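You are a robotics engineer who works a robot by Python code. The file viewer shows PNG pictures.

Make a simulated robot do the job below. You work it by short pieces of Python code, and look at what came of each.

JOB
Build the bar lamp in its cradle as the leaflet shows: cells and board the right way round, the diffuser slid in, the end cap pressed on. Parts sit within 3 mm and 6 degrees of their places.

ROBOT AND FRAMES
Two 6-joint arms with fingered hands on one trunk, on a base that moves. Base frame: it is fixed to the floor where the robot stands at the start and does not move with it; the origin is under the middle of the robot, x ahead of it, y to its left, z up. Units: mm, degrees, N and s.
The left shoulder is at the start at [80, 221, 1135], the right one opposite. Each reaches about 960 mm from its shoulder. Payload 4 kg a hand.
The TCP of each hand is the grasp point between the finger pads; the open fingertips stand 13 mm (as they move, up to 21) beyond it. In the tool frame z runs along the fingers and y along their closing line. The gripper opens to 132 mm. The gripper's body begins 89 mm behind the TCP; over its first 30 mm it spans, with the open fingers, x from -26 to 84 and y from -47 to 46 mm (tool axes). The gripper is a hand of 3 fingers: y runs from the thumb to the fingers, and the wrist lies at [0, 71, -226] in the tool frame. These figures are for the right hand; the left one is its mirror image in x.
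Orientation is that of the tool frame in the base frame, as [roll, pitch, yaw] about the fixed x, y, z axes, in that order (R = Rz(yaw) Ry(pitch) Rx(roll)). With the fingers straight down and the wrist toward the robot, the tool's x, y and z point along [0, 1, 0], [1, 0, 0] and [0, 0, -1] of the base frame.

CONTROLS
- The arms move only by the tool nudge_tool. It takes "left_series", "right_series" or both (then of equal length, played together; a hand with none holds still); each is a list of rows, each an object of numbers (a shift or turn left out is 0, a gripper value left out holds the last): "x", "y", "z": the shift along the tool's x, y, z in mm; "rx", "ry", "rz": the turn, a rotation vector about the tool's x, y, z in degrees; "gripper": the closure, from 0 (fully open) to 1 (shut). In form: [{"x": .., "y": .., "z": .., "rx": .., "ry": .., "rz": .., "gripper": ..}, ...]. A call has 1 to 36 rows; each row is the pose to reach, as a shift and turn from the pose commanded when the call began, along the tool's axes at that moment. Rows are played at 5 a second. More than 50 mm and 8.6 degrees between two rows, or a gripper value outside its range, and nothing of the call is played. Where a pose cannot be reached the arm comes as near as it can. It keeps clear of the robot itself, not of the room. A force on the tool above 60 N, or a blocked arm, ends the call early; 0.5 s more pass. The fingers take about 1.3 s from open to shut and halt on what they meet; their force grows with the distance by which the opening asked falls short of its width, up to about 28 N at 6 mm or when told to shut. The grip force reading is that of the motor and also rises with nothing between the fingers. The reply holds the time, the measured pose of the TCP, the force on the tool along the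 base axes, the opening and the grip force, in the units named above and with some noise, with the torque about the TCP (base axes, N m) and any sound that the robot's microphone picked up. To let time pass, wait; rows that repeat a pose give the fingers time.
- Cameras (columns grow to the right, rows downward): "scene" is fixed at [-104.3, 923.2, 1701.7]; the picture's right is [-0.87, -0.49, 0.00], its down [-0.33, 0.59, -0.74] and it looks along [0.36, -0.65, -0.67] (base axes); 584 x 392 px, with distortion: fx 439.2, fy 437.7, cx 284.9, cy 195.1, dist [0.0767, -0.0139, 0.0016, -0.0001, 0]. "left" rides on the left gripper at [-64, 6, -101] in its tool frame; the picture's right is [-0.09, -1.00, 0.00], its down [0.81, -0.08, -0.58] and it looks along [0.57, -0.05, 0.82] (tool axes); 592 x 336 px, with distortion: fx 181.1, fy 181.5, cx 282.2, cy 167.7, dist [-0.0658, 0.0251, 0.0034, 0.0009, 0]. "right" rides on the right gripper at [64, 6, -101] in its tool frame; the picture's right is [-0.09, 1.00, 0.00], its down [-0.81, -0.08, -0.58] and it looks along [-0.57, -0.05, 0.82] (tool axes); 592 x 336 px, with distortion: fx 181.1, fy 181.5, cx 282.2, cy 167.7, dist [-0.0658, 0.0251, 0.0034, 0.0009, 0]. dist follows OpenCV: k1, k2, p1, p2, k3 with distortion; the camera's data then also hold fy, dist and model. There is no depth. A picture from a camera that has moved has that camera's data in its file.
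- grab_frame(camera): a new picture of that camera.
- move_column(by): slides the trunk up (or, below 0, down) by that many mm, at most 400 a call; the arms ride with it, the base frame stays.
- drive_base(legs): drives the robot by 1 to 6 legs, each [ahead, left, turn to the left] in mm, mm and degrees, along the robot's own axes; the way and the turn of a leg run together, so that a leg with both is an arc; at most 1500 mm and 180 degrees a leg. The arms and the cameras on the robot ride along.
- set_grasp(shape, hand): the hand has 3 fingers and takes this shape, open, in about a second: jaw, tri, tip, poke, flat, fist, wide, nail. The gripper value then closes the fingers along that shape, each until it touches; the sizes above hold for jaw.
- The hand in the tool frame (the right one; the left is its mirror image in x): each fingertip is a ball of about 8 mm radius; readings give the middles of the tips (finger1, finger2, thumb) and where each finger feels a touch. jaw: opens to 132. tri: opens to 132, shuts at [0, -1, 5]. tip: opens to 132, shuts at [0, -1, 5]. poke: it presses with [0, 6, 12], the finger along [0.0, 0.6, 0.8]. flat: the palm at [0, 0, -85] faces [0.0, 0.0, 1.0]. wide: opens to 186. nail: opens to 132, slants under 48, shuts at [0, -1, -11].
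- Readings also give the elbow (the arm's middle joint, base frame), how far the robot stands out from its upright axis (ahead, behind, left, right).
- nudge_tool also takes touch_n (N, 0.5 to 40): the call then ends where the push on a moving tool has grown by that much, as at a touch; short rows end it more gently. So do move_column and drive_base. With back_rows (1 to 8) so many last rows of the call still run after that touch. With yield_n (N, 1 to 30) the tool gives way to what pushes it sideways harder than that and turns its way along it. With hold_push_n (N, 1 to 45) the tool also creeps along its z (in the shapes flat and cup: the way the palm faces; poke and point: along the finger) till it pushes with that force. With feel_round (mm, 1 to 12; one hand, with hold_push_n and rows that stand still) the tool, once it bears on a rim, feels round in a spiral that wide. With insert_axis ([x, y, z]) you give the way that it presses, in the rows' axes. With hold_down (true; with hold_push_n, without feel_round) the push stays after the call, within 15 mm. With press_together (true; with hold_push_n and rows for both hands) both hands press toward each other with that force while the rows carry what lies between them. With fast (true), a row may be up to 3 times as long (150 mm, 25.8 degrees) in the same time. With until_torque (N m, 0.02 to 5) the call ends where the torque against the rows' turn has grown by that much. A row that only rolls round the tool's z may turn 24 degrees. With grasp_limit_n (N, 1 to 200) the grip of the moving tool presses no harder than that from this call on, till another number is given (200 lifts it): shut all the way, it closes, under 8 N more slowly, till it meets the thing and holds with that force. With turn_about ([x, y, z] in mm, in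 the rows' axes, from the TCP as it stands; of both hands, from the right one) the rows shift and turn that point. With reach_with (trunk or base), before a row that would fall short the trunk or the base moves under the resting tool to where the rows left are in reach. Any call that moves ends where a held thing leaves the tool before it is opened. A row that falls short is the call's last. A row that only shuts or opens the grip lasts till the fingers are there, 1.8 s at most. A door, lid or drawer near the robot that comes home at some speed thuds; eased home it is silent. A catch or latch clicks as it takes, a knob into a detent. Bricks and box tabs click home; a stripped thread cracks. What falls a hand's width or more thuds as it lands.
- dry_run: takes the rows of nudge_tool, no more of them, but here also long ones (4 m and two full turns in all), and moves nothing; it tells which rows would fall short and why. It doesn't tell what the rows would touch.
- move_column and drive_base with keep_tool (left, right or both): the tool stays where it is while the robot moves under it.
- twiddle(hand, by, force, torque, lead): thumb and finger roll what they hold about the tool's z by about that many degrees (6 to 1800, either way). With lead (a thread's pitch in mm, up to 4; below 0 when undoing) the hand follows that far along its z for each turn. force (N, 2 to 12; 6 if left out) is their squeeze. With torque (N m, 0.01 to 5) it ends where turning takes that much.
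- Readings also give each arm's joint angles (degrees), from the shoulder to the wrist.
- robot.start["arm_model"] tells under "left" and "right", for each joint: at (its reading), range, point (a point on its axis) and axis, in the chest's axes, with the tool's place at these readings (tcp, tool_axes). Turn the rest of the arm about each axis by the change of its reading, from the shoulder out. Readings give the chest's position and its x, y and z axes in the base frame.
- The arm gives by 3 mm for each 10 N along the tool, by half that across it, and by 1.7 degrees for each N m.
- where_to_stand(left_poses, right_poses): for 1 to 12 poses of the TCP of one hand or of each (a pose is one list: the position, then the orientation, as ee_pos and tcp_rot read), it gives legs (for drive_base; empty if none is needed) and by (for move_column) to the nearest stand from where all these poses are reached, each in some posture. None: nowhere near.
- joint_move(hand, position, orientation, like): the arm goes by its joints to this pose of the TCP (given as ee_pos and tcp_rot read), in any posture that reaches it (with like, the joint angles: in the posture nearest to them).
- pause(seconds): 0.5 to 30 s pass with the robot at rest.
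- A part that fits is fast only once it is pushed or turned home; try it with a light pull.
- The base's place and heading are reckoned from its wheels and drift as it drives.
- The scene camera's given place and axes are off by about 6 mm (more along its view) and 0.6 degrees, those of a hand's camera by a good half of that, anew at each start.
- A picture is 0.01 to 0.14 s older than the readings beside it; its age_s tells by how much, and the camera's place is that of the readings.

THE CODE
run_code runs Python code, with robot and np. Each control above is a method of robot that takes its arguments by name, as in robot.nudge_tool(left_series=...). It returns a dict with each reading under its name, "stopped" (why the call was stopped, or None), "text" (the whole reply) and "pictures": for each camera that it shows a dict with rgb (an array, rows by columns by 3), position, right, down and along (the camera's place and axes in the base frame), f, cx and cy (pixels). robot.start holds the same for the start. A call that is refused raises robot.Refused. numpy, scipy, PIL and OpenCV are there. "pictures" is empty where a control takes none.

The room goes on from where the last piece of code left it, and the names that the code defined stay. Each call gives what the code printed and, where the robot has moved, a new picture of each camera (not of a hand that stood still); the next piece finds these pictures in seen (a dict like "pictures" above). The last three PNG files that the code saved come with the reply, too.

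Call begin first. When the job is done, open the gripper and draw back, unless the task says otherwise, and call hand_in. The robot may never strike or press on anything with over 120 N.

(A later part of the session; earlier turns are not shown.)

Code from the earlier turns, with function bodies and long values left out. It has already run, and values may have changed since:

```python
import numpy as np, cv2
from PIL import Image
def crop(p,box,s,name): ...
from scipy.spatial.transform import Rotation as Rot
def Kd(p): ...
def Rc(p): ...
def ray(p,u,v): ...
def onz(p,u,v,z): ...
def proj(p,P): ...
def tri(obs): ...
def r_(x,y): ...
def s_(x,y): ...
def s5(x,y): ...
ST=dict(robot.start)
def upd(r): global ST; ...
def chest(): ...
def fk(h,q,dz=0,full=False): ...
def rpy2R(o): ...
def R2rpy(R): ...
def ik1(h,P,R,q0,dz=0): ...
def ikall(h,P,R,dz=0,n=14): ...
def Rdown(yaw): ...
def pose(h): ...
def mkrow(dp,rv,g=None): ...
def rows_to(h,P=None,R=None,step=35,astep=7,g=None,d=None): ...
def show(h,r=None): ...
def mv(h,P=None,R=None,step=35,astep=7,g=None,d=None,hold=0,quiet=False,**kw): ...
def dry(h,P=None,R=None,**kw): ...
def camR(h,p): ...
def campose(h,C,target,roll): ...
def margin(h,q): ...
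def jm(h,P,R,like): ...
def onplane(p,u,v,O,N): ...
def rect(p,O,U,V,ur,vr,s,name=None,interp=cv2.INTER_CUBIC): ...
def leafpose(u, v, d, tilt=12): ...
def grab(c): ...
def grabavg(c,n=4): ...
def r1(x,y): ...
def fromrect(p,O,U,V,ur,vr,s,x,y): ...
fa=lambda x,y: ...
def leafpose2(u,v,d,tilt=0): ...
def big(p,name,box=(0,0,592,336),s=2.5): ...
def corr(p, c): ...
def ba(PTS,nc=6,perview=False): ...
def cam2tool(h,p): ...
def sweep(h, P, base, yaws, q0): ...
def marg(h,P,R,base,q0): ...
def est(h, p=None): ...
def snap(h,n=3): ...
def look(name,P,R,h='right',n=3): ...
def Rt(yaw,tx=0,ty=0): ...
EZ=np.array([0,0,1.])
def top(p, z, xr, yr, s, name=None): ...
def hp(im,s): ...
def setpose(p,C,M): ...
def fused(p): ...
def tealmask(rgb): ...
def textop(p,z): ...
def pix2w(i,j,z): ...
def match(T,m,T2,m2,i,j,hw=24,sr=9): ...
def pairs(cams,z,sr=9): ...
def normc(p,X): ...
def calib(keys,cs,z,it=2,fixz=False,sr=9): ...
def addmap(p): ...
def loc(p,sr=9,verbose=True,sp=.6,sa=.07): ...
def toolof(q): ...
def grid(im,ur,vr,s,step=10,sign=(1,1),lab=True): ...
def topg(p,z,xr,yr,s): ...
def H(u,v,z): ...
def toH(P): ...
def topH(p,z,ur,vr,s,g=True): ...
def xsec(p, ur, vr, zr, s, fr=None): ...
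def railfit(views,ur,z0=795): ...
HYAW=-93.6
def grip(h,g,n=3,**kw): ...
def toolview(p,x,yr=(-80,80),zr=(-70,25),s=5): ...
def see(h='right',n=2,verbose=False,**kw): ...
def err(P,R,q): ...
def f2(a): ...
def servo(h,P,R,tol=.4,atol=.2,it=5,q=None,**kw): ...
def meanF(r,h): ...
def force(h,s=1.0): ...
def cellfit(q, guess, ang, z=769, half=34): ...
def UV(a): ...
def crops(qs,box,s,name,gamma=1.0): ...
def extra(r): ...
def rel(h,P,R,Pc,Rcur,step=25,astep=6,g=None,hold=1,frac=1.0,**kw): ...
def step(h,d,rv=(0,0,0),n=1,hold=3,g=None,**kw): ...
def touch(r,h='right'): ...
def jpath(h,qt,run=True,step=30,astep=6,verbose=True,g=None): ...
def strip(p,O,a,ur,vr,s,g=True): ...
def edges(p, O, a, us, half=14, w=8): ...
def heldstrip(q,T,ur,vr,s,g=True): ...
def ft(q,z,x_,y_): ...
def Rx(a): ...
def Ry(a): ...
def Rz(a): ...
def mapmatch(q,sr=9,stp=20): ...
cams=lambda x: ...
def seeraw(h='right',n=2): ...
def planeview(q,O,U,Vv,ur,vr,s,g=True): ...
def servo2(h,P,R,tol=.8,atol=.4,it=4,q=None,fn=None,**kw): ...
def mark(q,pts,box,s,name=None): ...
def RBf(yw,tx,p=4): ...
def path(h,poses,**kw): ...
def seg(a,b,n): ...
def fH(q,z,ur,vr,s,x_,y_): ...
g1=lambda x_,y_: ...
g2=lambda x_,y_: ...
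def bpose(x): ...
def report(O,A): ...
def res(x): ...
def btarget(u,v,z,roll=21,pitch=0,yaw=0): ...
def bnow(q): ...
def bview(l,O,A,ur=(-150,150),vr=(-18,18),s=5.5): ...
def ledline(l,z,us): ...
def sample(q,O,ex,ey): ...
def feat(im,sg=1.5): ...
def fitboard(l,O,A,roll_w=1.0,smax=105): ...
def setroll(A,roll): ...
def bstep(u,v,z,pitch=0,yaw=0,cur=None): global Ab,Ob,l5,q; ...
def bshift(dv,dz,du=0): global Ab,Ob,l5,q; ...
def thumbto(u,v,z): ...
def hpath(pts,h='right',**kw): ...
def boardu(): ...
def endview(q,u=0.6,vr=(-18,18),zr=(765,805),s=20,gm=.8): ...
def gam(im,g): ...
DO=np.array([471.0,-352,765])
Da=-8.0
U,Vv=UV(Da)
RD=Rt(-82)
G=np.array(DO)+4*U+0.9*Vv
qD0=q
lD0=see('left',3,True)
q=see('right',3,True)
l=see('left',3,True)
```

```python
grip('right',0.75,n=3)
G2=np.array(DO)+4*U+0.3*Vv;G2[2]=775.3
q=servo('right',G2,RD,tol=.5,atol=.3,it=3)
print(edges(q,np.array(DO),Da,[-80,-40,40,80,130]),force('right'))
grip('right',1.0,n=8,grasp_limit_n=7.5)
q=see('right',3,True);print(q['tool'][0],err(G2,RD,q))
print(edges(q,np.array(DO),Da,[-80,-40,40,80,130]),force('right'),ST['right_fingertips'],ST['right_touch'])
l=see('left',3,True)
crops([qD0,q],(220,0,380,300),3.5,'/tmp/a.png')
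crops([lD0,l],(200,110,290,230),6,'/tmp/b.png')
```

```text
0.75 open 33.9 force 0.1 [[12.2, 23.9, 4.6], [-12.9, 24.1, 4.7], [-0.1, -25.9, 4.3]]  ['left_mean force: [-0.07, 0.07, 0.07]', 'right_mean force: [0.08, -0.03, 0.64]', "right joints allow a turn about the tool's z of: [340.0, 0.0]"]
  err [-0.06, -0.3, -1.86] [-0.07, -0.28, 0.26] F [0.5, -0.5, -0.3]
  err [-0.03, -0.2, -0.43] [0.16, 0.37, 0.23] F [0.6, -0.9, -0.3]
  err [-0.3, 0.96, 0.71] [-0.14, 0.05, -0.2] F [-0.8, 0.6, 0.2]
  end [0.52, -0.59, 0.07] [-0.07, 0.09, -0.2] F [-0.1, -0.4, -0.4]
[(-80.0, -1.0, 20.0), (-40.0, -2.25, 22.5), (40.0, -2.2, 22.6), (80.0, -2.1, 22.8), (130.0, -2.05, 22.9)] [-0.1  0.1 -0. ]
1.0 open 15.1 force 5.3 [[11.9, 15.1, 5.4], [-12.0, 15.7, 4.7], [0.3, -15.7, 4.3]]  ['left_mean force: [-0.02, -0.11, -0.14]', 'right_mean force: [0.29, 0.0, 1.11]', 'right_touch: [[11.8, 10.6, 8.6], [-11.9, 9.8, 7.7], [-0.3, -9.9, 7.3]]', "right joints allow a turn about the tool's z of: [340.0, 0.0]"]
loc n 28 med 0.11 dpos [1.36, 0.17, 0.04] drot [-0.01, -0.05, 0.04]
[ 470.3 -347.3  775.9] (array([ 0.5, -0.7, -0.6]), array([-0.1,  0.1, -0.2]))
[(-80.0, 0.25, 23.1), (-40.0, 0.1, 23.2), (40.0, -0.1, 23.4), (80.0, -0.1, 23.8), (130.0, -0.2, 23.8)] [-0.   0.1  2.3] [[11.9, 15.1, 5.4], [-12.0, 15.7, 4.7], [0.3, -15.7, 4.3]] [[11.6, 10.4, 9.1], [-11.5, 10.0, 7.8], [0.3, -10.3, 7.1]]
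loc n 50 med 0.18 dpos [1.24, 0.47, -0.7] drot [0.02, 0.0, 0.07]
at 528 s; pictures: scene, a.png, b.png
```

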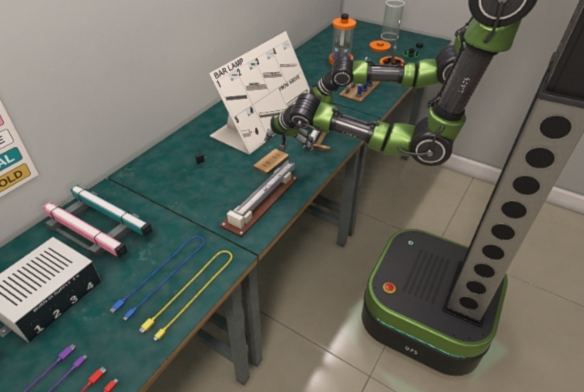

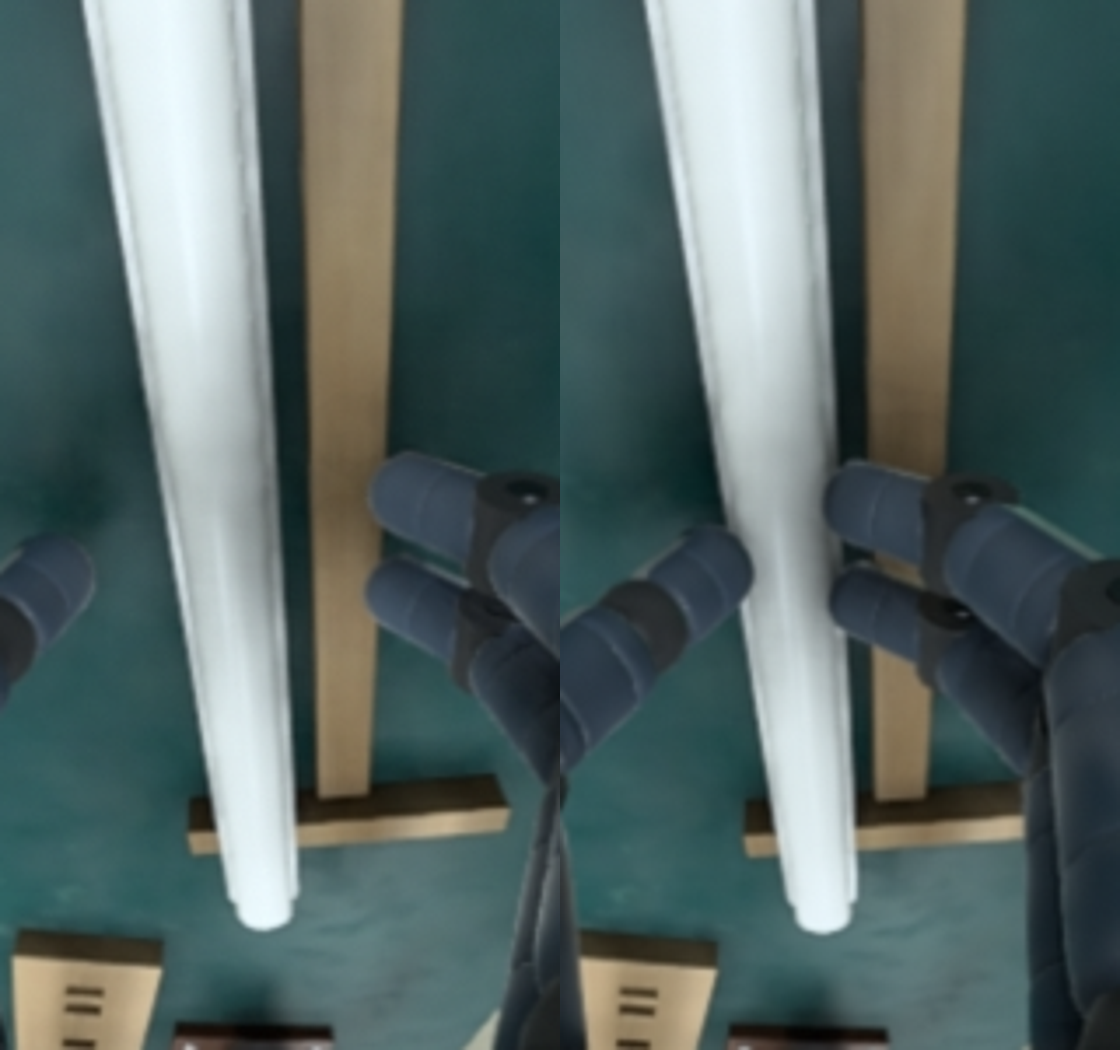

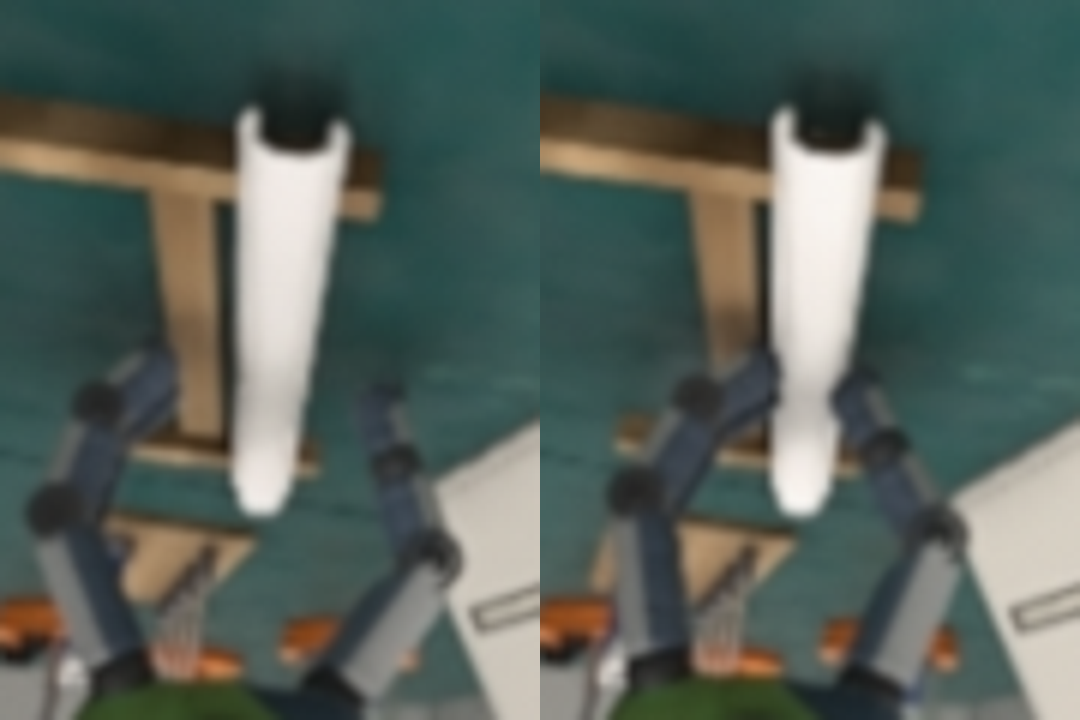

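```python
def sep(h='right'):
    t=np.array(ST[h+'_fingertips']);return round((t[0,1]+t[1,1])/2-t[2,1],1)
step('right',[0,0,7],n=3,hold=2)
qs=[];ls=[]
for i in range(3):
    F=force('right',0.5 if i==0 else 5)
    print(ST['time_s'],F,sep(),ST['right_fingertips'],ST.get('right_touch'))
    qs.append(snap('right',2));ls.append(snap('left',2))
crops([q]+qs,(235,0,335,300),3.2,'/tmp/a.png')
crops([l]+ls,(220,115,275,205),6,'/tmp/b.png')
```

```text
530.2 [-0.2 -0.   2.1] 18.2 [[12.2, 9.1, 4.9], [-11.8, 9.2, 4.3], [0.3, -9.0, 1.8]] [None, [-11.7, 6.5, 11.7], [0.5, -6.3, 9.7]]
535.2 [-0.6 -0.3  3.6] 18.2 [[12.2, 9.1, 4.9], [-11.8, 9.2, 4.3], [0.3, -9.0, 1.8]] [[11.7, 6.4, 12.4], [-12.7, 6.8, 11.9], [0.9, -6.6, 10.8]]
540.2 [-0.5 -0.1  3.5] 18.2 [[12.2, 9.1, 4.9], [-11.8, 9.2, 4.3], [0.3, -9.0, 1.8]] [[11.2, 5.9, 11.1], [-11.0, 6.5, 12.8], [1.5, -7.2, 11.3]]
at 540 s; pictures: scene, right, a.png, b.png
```

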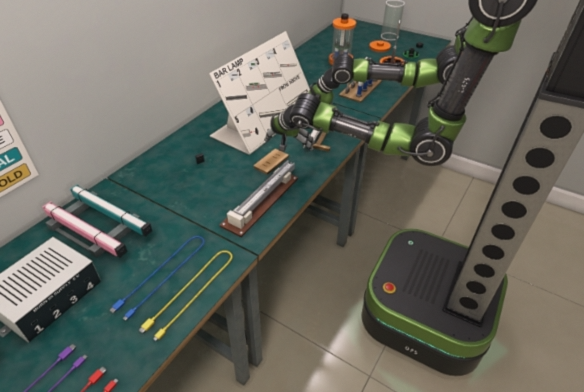

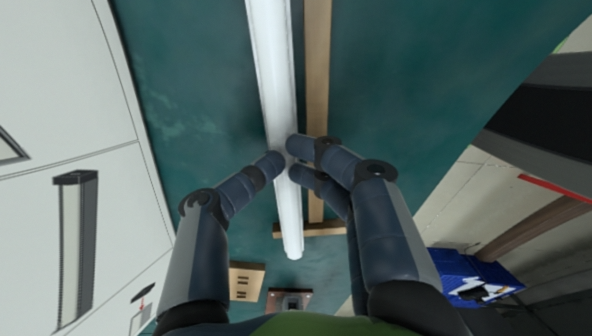

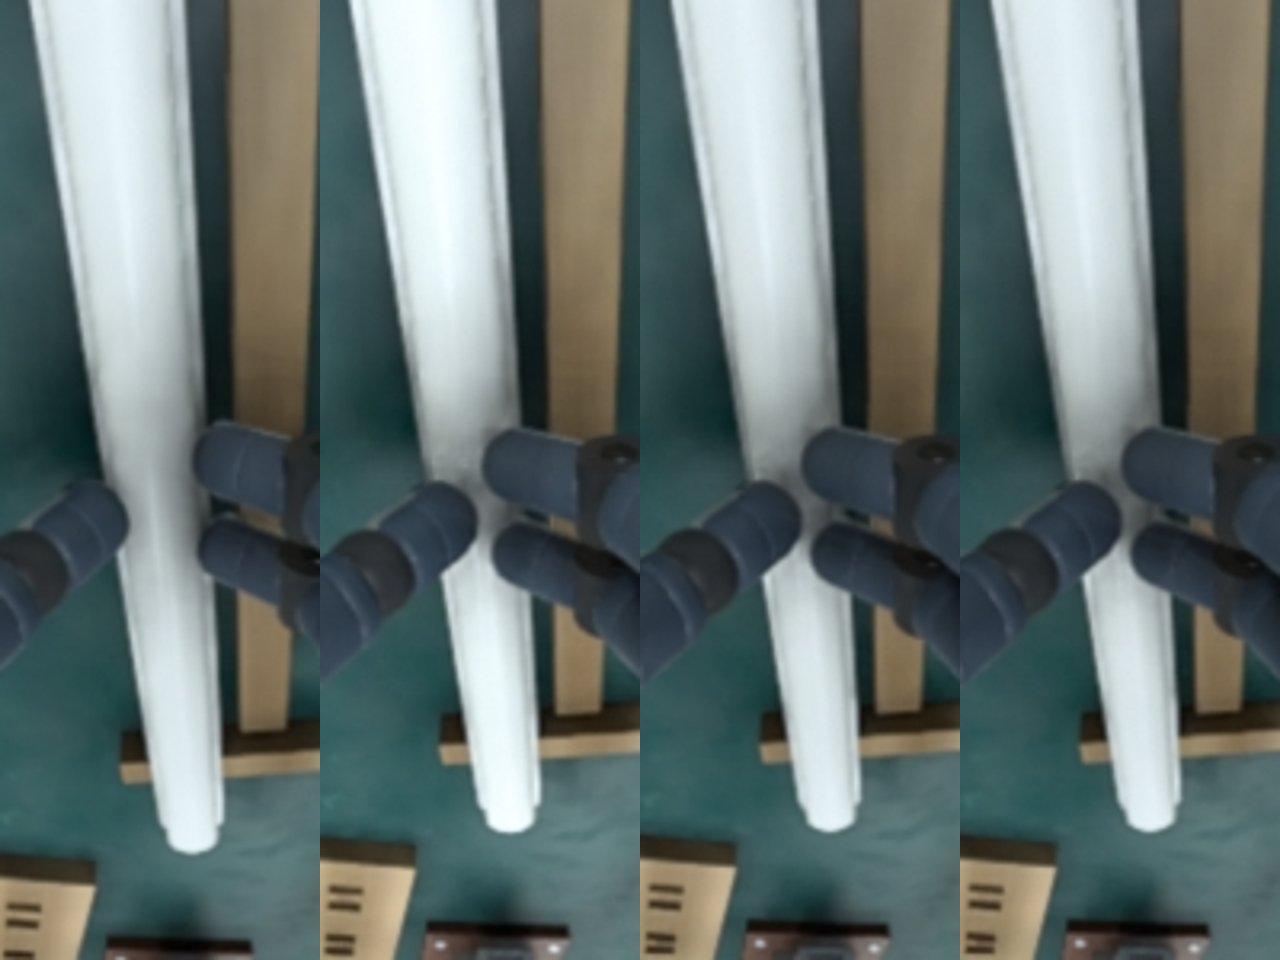

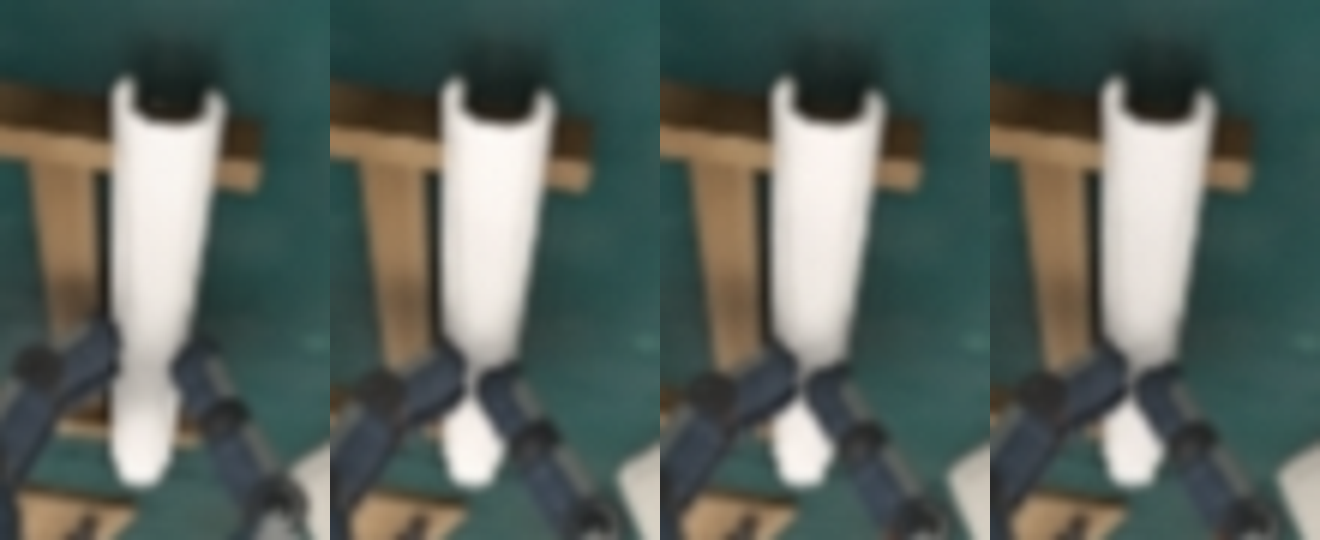

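```python
grip('right',0.75,n=3)
step('right',[0,0,15],n=1,hold=1)
RD2=Rt(-82,-15)
G3=np.array(DO)+4*U+2.75*Vv;G3[2]=771.5
for P,R in [(G3,RD2),(G3+[0,0,40],RD2),(H(-150,2.7,797.7),Rt(HYAW,-15)),(H(-25,2.7,797.7),Rt(HYAW,-15))]:
    qq,e=ik1('right',P,R,ST['right_joint angles']);print(qq.round(),round(e,1),round(margin('right',qq)))
q=see('right',2,True)
print(edges(q,np.array(DO),Da,[-80,-40,40,80,130]))
```

```text
0.75 open 33.0 force 0.0 [[11.6, 24.3, 4.5], [-12.8, 24.2, 4.5], [0.6, -25.8, 4.3]]  ['left_mean force: [-0.05, 0.1, -0.12]', 'right_mean force: [-0.02, 0.12, 1.13]', "right joints allow a turn about the tool's z of: [340.0, 0.0]"]
[ -20.   23.    0.   63.   -6.  -62. -167.] 0.0 5
[ -20.   22.    0.   71.   -5.  -69. -168.] 0.0 4
[ -33.   25.    0.   63.  -16.  -69. -140.] 0.0 32
[ -42.   50.    0.   19.  -22.  -53. -123.] 0.0 17
loc n 32 med 0.11 dpos [1.47, 0.16, -0.37] drot [0.0, -0.05, 0.03]
[(-80.0, 0.65, 23.1), (-40.0, 0.45, 23.3), (40.0, 0.05, 23.5), (80.0, -0.05, 23.9), (130.0, -0.2, 24.0)]
at 542 s; pictures: scene, right
```

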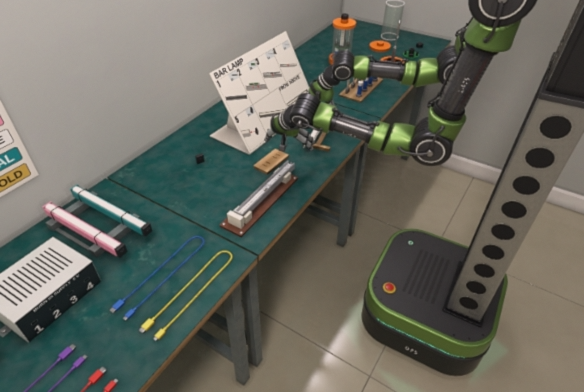

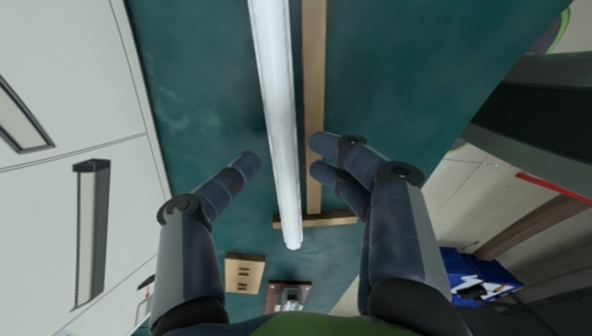

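```python
mv('right',G3+[0,0,50],Rt(-82,-5),g=0.8)
r=upd(robot.drive_base(legs=[[45,-20,0]],keep_tool='right'));print(extra(r),ST['chest position'],ST['robot x, y, heading']);show('right');show('left')
q=see('right',2,True)
e_=edges(q,np.array(DO),Da,[-80,-40,40,80,130]);print(e_)
RD2=Rt(-81.8,-15);G3=np.array(DO)+4*U+(2.75+0.25)*Vv;G3[2]=771.5
q=servo('right',G3+[0,0,22],RD2,tol=.8,atol=.4,it=3,q=q)
print(ST['right_fingertips'],ST['right_joint angles'])
```

```text
right pos [475.2, -347.2, 822.4] rot [174.6, -0.2, -82.4] F [0.8, 0.6, 0.3] T [-0.01, -0.03, 0.0] open 26.3 grip 0.0 q [-20.9, 15.2, 0.0, 82.0, -8.6, -63.3, -165.2] 
   > right joints allow a turn about the tool's z of: [120.0, 0.0]
[] [-57.5, -321.6, 1401.6] [-56.7, -324.6, -0.1]
right pos [473.8, -346.6, 821.5] rot [174.7, -0.2, -82.4] F [0.7, -0.8, -0.1] T [-0.01, -0.01, 0.01] open 26.9 grip 0.0 q [-25.4, 9.9, 0.0, 89.0, -11.2, -65.8, -160.7] 
left pos [507.9, -127.5, 849.8] rot [-179.8, -30.3, -74.2] F [-1.0, 0.2, -0.2] T [0.0, 0.01, -0.01] open 131.7 grip 0.0 q [9.4, 1.5, 0.0, 97.8, 22.1, -55.1, -167.4] 
loc n 35 med 0.16 dpos [1.11, 0.03, -0.13] drot [-0.05, -0.09, 0.02]
[(-80.0, 0.55, 23.1), (-40.0, 0.35, 23.3), (40.0, -0.1, 23.6), (80.0, -0.25, 23.9), (130.0, -0.6, 24.0)]
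  err [-1.71, -0.41, -27.83] [-1.25, 9.81, 0.59] F [0.7, -0.8, -0.1]
  err [0.98, -0.68, -0.45] [0.06, 0.22, 0.26] F [0.1, 0.6, 0.6]
  err [-1.42, 0.26, 0.53] [-0.37, -0.15, -0.25] F [-0.1, 0.8, -0.4]
  end [0.05, 0.13, -0.04] [0.15, 0.04, 0.15] F [-0.5, -0.8, 0.0]
[[12.5, 21.0, 4.9], [-11.8, 21.0, 4.3], [0.0, -21.6, 4.0]] [-24.0, 15.8, 0.0, 77.4, -7.3, -69.1, -163.0]
at 547 s; pictures: scene, right, left
```

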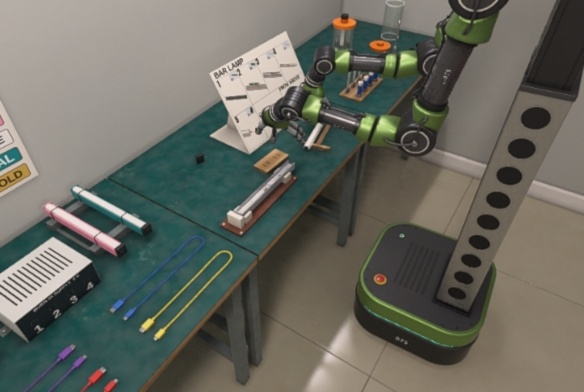

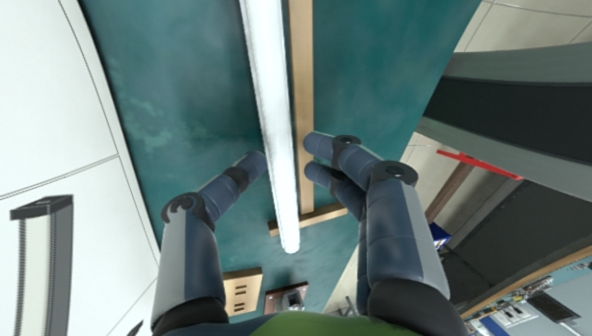

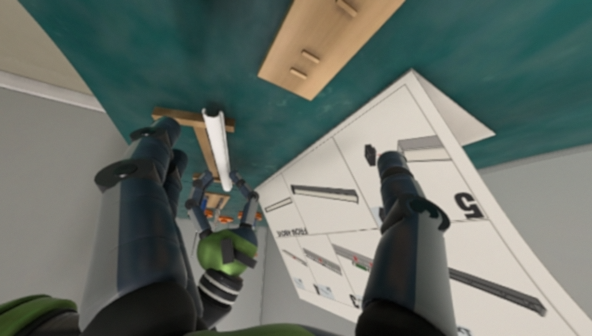

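```python
r=rel('right',G3+[0,0,0.3],RD2,*q['tool'],step=6,touch_n=3)
q=see('right',2);print(err(G3,RD2,q),force('right',.5),ST.get('right_touch') if 'right_touch' in r else None)
e,a=err(G3,RD2,q)
if np.abs(e).max()>.8 or np.abs(a).max()>.5: q=servo('right',G3,RD2,tol=.8,atol=.5,it=3,q=q)
qD0=q;lD0=see('left',3)
print(edges(q,np.array(DO),Da,[-80,-40,40,80,130]))
r=grip('right',1.0,n=7,grasp_limit_n=6)
q=see('right',3,True);print(q['tool'][0],err(G3,RD2,q))
print(edges(q,np.array(DO),Da,[-80,-40,40,80,130]),force('right'),ST['right_fingertips'],ST['right_touch'],sep())
l=see('left',3,True)
def toD(P): d=np.array(P)-np.array(DO)*[1,1,0];return np.array([d@U,d@Vv,d[2]]).round(1)
P,R=q['tool'];print([toD(P+R@t) for t in np.array(ST['right_fingertips'])],[toD(P+R@np.array(t)) for t in ST['right_touch'] if t])
crops([qD0,q],(220,0,380,300),3.5,'/tmp/a.png')
crops([lD0,l],(180,90,270,210),6,'/tmp/b.png')
```

```text
(array([-0.9, -0.4, -0.5]), array([ 0.2, -0.1, -0.2])) [-0.2  0.4  0.1] None
  err [-0.9, -0.4, -0.5] [0.21, -0.11, -0.24] F [0.5, 0.0, 0.3]
  err [-0.41, 1.08, 0.58] [0.16, -0.18, 0.16] F [-0.3, 0.3, 0.3]
  err [0.19, 0.33, 0.21] [0.01, 0.2, 0.21] F [1.0, -0.5, -0.5]
[(-80.0, 0.35, 23.3), (-40.0, 0.2, 23.4), (40.0, -0.2, 23.6), (80.0, -0.3, 23.8), (130.0, -0.6, 24.0)]
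1.0 open 17.4 force 6.1 [[11.9, 16.7, 4.9], [-12.0, 17.4, 5.1], [0.1, -18.0, 3.7]]  ['left_mean force: [0.0, -0.3, 0.05]', 'right_mean force: [-0.12, -0.03, 0.69]', 'right_touch: [[11.3, 10.8, 6.5], [-12.3, 10.1, 5.6], [1.0, -10.6, 6.0]]', "right joints allow a turn about the tool's z of: [110.0, 0.0]"]
loc n 16 med 0.15 dpos [1.29, 0.33, -0.75] drot [-0.01, -0.04, 0.03]
[ 473.3 -347.9  771.6] (array([ 0.1,  0.2, -0.1]), array([0. , 0.2, 0.2]))
[(-80.0, 0.2, 23.4), (-40.0, 0.15, 23.5), (40.0, -0.0, 23.8), (80.0, -0.05, 23.9), (130.0, -0.05, 23.7)] [-0.1 -0.4  0.8] [[11.9, 16.7, 4.9], [-12.0, 17.4, 5.1], [0.1, -18.0, 3.7]] [[10.7, 10.7, 5.2], [-11.9, 10.9, 6.2], [0.5, -11.7, 5.9]] 35.0
loc n 47 med 0.19 dpos [2.32, 0.92, -0.99] drot [-0.06, 0.07, -0.0]
[array([ -8.1, -14.5, 771.1]), array([ 15.8, -15.3, 771.1]), array([  3.7,  19.3, 763.4])] [array([ -6.9,  -8.8, 769.3]), array([ 15.7,  -9.3, 768.4]), array([  3.3,  12.7, 762.9])]
at 553 s; pictures: scene, right, a.png, b.png
```

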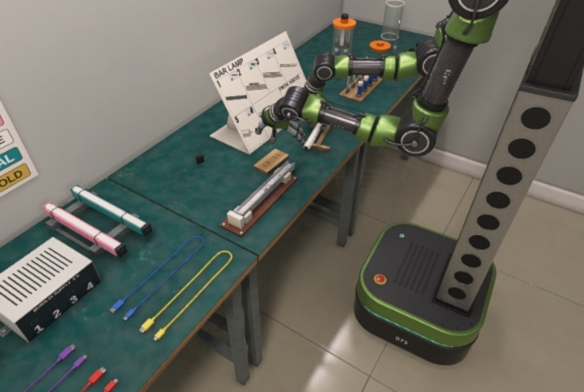

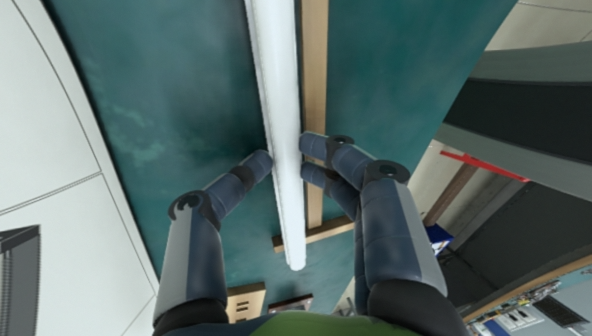

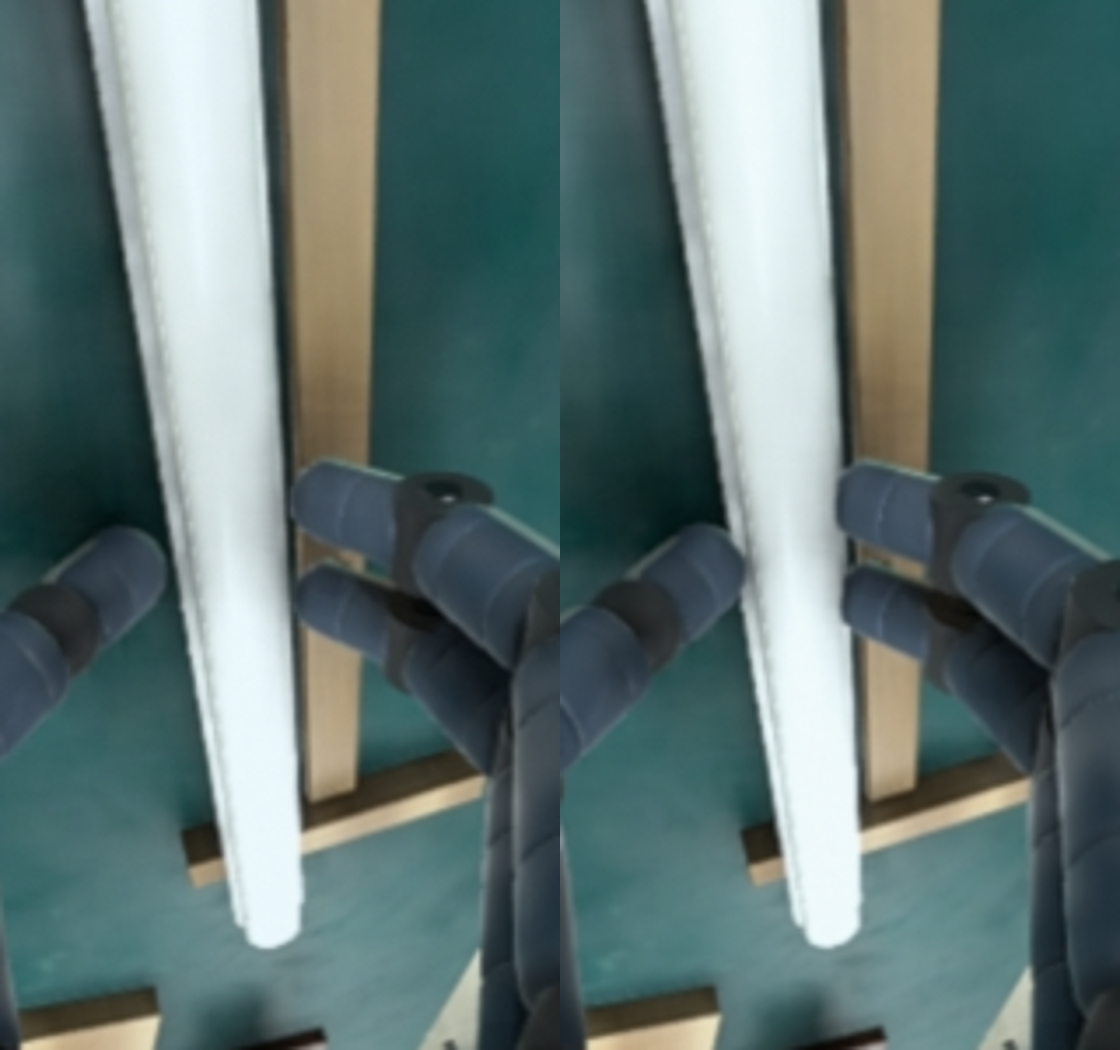

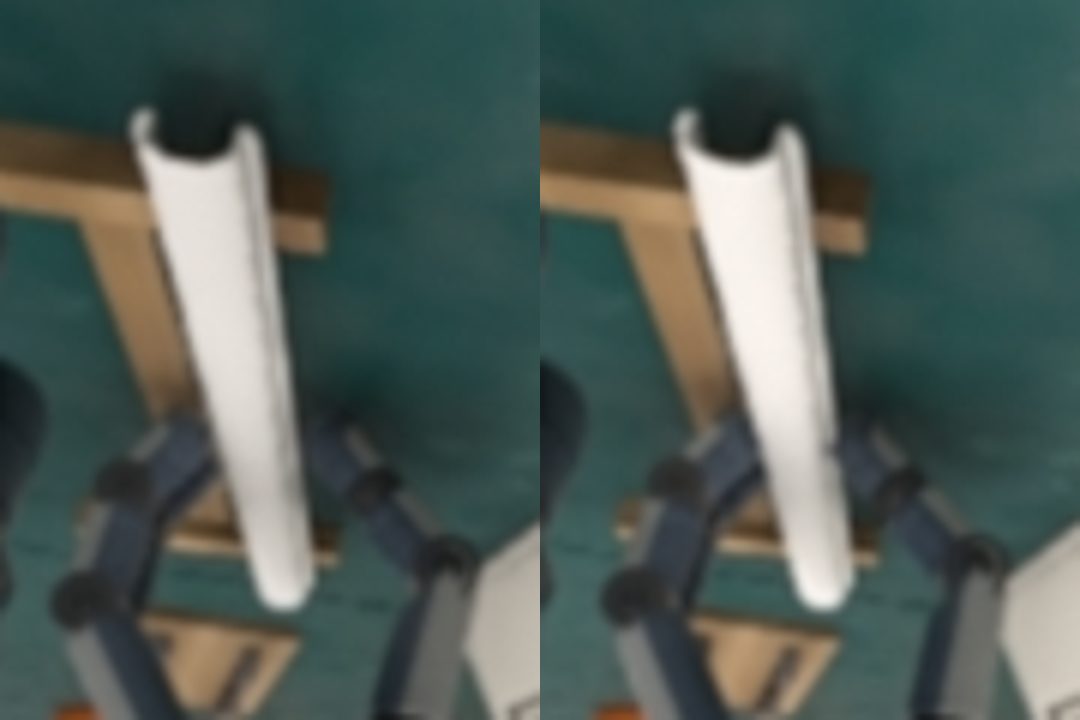

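```python
qG=q;lG=l
step('right',[0,0,6],n=3,hold=2)
qs=[];ls=[]
for i in range(3):
    F=force('right',0.5 if i==0 else 5)
    print(ST['time_s'],F,sep(),ST['right_fingertips'],ST.get('right_touch'),ST['right_grip_force'])
    qs.append(snap('right',2));ls.append(snap('left',2))
crops([q]+qs,(235,0,335,300),3.2,'/tmp/a.png')
crops([l]+ls,(195,100,250,200),6,'/tmp/b.png')
```

```text
555.0 [ 0.3 -0.2 -0.5] 35.0 [[11.9, 16.7, 4.9], [-12.0, 17.4, 5.1], [0.1, -18.0, 3.7]] [[11.6, 9.6, 5.5], [-12.3, 11.0, 5.9], [-0.4, -11.4, 6.0]] 6.0
560.0 [ 0.1 -0.  -0.1] 35.0 [[11.9, 16.7, 4.9], [-12.0, 17.4, 5.1], [0.1, -18.0, 3.7]] [[10.8, 9.3, 6.1], [-11.5, 10.8, 5.9], [0.4, -10.9, 5.7]] 5.6
565.0 [ 0.1  0.  -0.2] 34.4 [[12.4, 16.9, 6.1], [-11.8, 17.4, 5.8], [0.7, -17.3, 4.0]] [[10.5, 11.1, 7.4], [-12.1, 10.9, 7.1], [-0.2, -10.0, 5.2]] 6.4
at 565 s; pictures: scene, right, a.png, b.png
```

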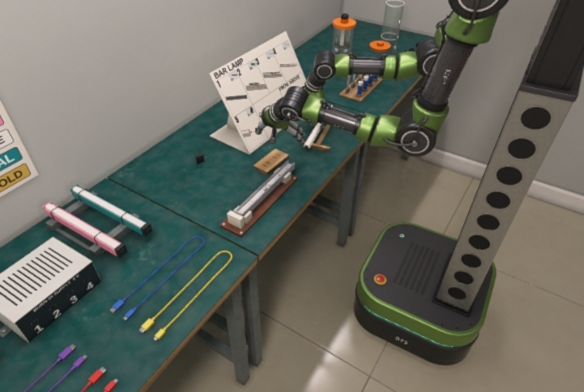

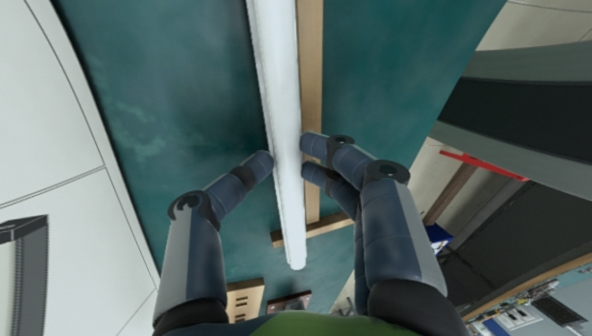

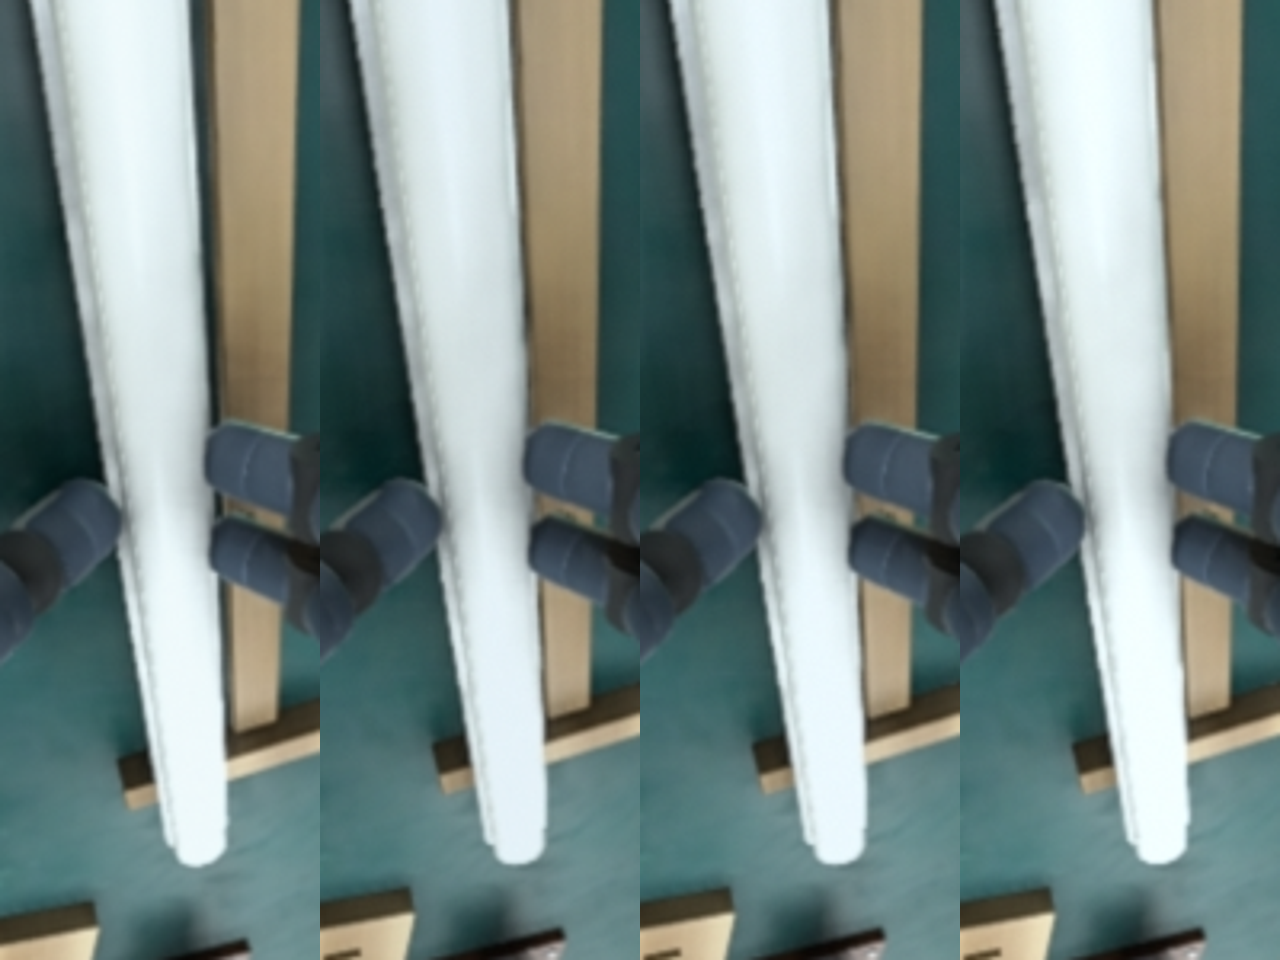

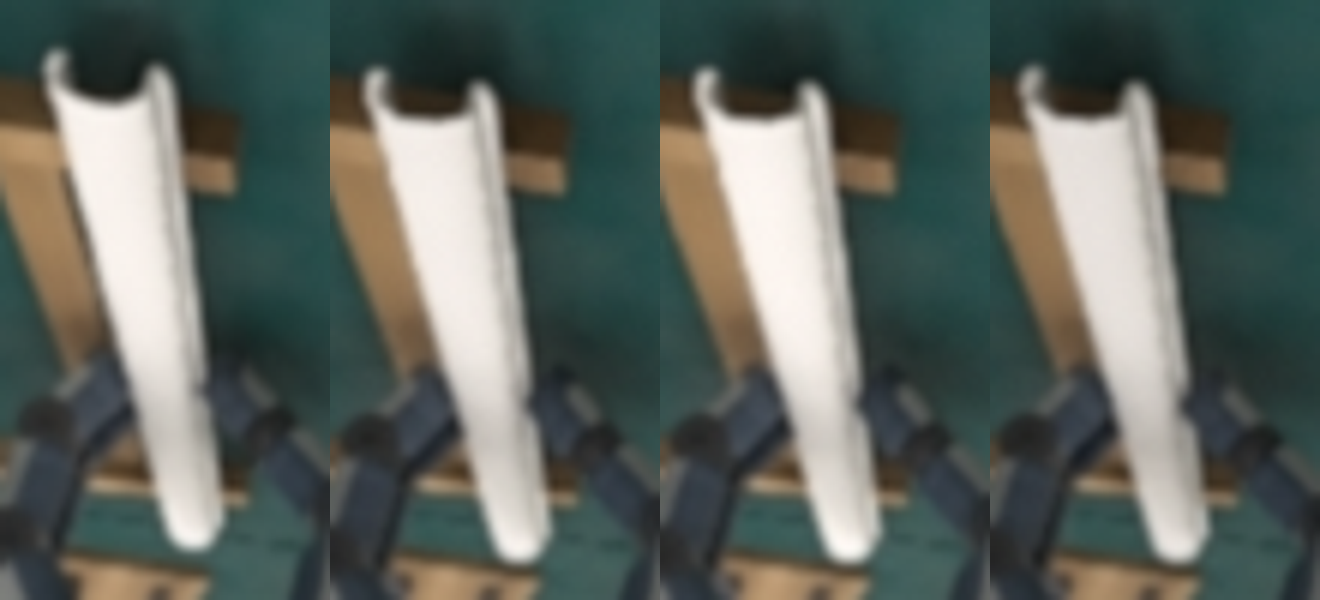

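```python
DP=dict(wf=11.5,tf=1.5,wo=8.8,wi=7.4,hw=4.5,ht=11.5,L=286.5,cl=4.,cw=1.3)
def dquads(p):
    th=np.linspace(0,np.pi,11)
    out=np.c_[p['wo']*np.cos(th),p['hw']+(p['ht']-p['hw'])*np.sin(th)]
    t=p['wo']-p['wi'];inn=np.c_[p['wi']*np.cos(th),p['hw']+(p['ht']-t-p['hw'])*np.sin(th)][::-1]
    def sec(w): return np.vstack([[[p['wi'],0],[w,0],[w,p['tf']],[p['wo'],p['tf']]],out,[[-p['wo'],p['tf']],[-w,p['tf']],[-w,0],[-p['wi'],0]],inn])
    h=p['L']/2;ss=np.r_[-h,np.linspace(-h+p['cl'],h-p['cl'],11),h]
    S=[sec(p['wf']-(p['cw'] if i in(0,len(ss)-1) else 0)) for i in range(len(ss))]
    return np.array([np.c_[np.full(len(s),a),s] for a,s in zip(ss,S)])  # (s,v,z)
def dframe(x,A0):
    # x: centre xyz, rotvec (deg) in A0 axes [U,V,Z]
    return x[:3],A0@Rot.from_rotvec(np.radians(x[3:6])).as_matrix()
def drender(q,O,A,p,box,sig,ss=6):
    Q=dquads(p);n,m,_=Q.shape;W=O+Q.reshape(-1,3)@A.T
    c=(W-q['position'])@Rc(q);ok=((c[:,2]>15)&(np.hypot(c[:,0],c[:,1])<2.0*c[:,2])).reshape(n,m).all(1)
    uv=((proj(q,W)-box[:2]+.5)*ss-.5).reshape(n,m,2);I=np.round(np.clip(uv,-2e4,2e4)*16).astype(np.int32)
    im=np.zeros(((box[3]-box[1])*ss,(box[2]-box[0])*ss),np.uint8)
    for i in range(n-1):
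        if not(ok[i] and ok[i+1]): continue
        for j in range(m):
            k=(j+1)%m;cv2.fillConvexPoly(im,np.array([I[i,j],I[i,k],I[i+1,k],I[i+1,j]]),255,8,4)
    a=cv2.resize(im.astype(np.float32)/255,(box[2]-box[0],box[3]-box[1]),interpolation=cv2.INTER_AREA)
    return cv2.GaussianBlur(a,(0,0),sig) if sig else a
SIG={'left':.9,'right':.8}
def dprep(q,O,A,p,srs):
    pts=np.array([O+A@[s,v,z] for a,b in srs for s in np.linspace(a,b,8) for v in(-16,16) for z in(-3,14)])
    uv=proj(q,pts);box=np.r_[np.maximum(np.floor(uv.min(0)-6),0),np.minimum(np.ceil(uv.max(0)+6),[592,336])].astype(int)
    I=q['rgb'][box[1]:box[3],box[0]:box[2]].astype(np.float32)
    a=drender(q,O,A,p,box,SIG[q['hand']])
    M=np.zeros(a.shape,np.uint8)
    for a_,b_ in srs:
        for s0,s1 in zip(np.linspace(a_,b_,6)[:-1],np.linspace(a_,b_,6)[1:]):
            hp=proj(q,np.array([O+A@[s,v,z] for s in(s0,s1) for v,z in((-16,-2),(16,-2),(-14,6),(14,6),(0,15))]))-box[:2]
            cv2.fillConvexPoly(M,cv2.convexHull(np.round(hp).astype(np.int32)),1)
    def nc(w,s): return cv2.GaussianBlur(I*w[...,None],(0,0),s)/(cv2.GaussianBlur(w,(0,0),s)[...,None]+1e-9)
    Fg=nc((a>.97).astype(np.float32),4);Bg=nc((a<.015).astype(np.float32),2)
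    D=Fg-Bg;con=np.linalg.norm(D,axis=2);al=((I-Bg)*D).sum(2)/(con**2+1e-6)
    w=M*(a>.01)*(a<.97)*np.clip(con/200,0,1)**2*(con>70)
    return dict(q=q,box=box,al=al,w=w,I=I)
def dfit(views,x0,A0,p=None,it=6,prior=(3,3,3,5,1,1),verbose=True):
    p=p or DP;x=np.array(x0,float);x0=x.copy()
    for k in range(it):
        O,A=dframe(x,A0);Vs=[dprep(q,O,A,p,srs) for q,srs in views]
        def res(x):
            O,A=dframe(x,A0);return np.concatenate([((drender(v['q'],O,A,p,v['box'],SIG[v['q']['hand']])-v['al'])*v['w'])[v['w']>0] for v in Vs])
        r=res(x);hs=[.3,.3,.3,2,.15,.15]
        J=np.array([(res(x+np.eye(6)[i]*hs[i])-res(x-np.eye(6)[i]*hs[i]))/(2*hs[i]) for i in range(6)]).T
        w=1/(1+(r/.2)**2);Pm=np.diag(.09/np.array(prior,float)**2)
        dx=-np.linalg.solve(J.T@(J*w[:,None])+Pm,J.T@(w*r)+Pm@(x-x0));x+=dx
        if np.abs(dx/hs).max()<.15: break
    if verbose: print('   it',k,'rms',round(float(np.sqrt((r**2).mean())),3),len(r))
    return x
AD=np.c_[U,Vv,EZ]
def dshow(q,x,A0,box,s,p=None):
    O,A=dframe(x,A0);box=np.array(box);a=drender(q,O,A,p or DP,box,0,8)
    I=np.array(Image.fromarray(q['rgb']).crop(tuple(box)).resize(((box[2]-box[0])*s,(box[3]-box[1])*s),Image.BICUBIC))
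    b=(cv2.resize(a,(I.shape[1],I.shape[0]),interpolation=cv2.INTER_CUBIC)>.5).astype(np.uint8)
    I[(b-cv2.erode(b,np.ones((3,3),np.uint8)))>0]=(255,0,0);return I
x0=np.r_[np.array(DO)+3.75*U-[0,0,1],0,0,0]
SR=[(-60,-30),(35,147)];SL=[(40,147)]
def drep(x,A0=AD):
    O,A=dframe(x,A0);print('   nose',toD(O+A@[143.25,0,0]),'mid',toD(O),'roll',round(float(np.degrees(np.arcsin(A[2,1]))),1))
for qq,ll in [(qD0,lD0),(qG,lG)]:
    x=dfit([(qq,SR),(ll,SL)],x0,AD);drep(x)
Image.fromarray(np.hstack([dshow(lG,x,AD,(195,100,245,150),12),dshow(qG,x,AD,(270,230,320,280),12)])).save('/tmp/a.png')
```

```text
it 4 rms 0.108 1525
   nose [146.6  -0.4 764.4] mid [  3.3   0.  763.6] roll -0.4
   it 5 rms 0.104 1522
   nose [146.7  -0.  764.4] mid [  3.4   0.1 763.7] roll -0.1
at 565 s; pictures: a.png
```

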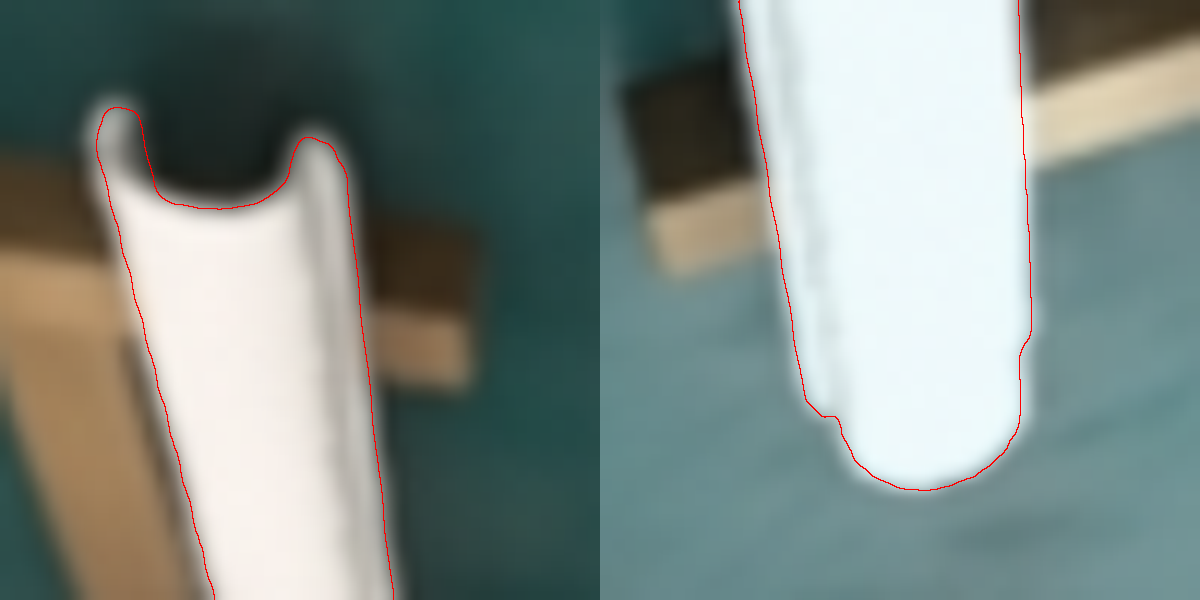

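```python
def L_(p):
    q=loc(p,verbose=False);q['tool']=toolof(q);return q
x=x0+[0,0,6,0,0,0]
for a,b in zip(qs,ls):
    qq,ll=L_(a),L_(b);x=dfit([(qq,SR),(ll,SL)],x,AD);drep(x);print('   tool',toD(qq['tool'][0]))
q=see('right',2);l=see('left',2);x=dfit([(q,SR),(l,SL)],x,AD);drep(x);print('   tool',toD(q['tool'][0]))
print(force('right',.5),ST['time_s'],ST['right_fingertips'],ST['right_touch'])
```

```text
it 5 rms 0.12 1519
   nose [147.7  -0.4 769.6] mid [  4.4  -0.4 768.2] roll -1.9
   tool [  4.8   2.5 777.2]
   it 0 rms 0.121 1517
   nose [147.7  -0.4 769.6] mid [  4.4  -0.3 768.2] roll -2.0
   tool [  4.7   2.5 777.2]
   it 5 rms 0.119 1514
   nose [147.7  -1.1 769.6] mid [  4.5  -1.  768.1] roll -1.0
   tool [  4.8   2.5 777.1]
   it 1 rms 0.112 1510
   nose [147.6  -1.1 769.5] mid [  4.4  -1.1 768.1] roll -1.2
   tool [  4.7   2.5 777.1]
[ 0.3  0.1 -0.3] 565.5 [[11.9, 17.6, 4.7], [-12.5, 16.7, 4.8], [0.7, -17.3, 4.0]] [[10.9, 11.3, 6.8], [-12.1, 11.1, 7.6], [0.3, -10.4, 4.9]]
at 566 s; pictures: scene
```

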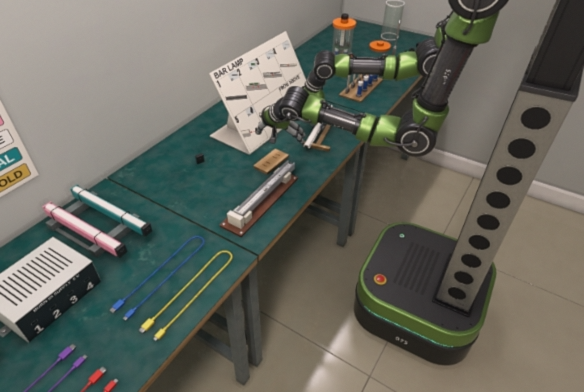

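```python
for i in range(5):
    F=force('right',4)
    q=see('right',1);l=see('left',1);x=dfit([(q,SR),(l,SL)],x,AD,verbose=False,it=4);print(ST['time_s'],sep(),ST['right_grip_force'],end='');drep(x)
    if abs(x[3])>6 or x[2]<767: break
```

```text
569.5 34.8 6.0   nose [147.8  -0.5 769.3] mid [  4.6  -0.4 767.8] roll -2.4
573.5 34.8 5.7   nose [147.9  -0.5 769.4] mid [  4.6  -0.4 767.9] roll -2.6
577.5 33.0 5.9   nose [147.6   0.1 769. ] mid [  4.4   0.2 768.1] roll -3.7
581.5 33.0 5.6   nose [147.6   0.  769. ] mid [  4.3   0.2 768.3] roll -3.7
585.5 33.0 6.0   nose [147.6   0.9 770.5] mid [  4.3  -0.2 767.8] roll -3.6
at 586 s; pictures: scene
```

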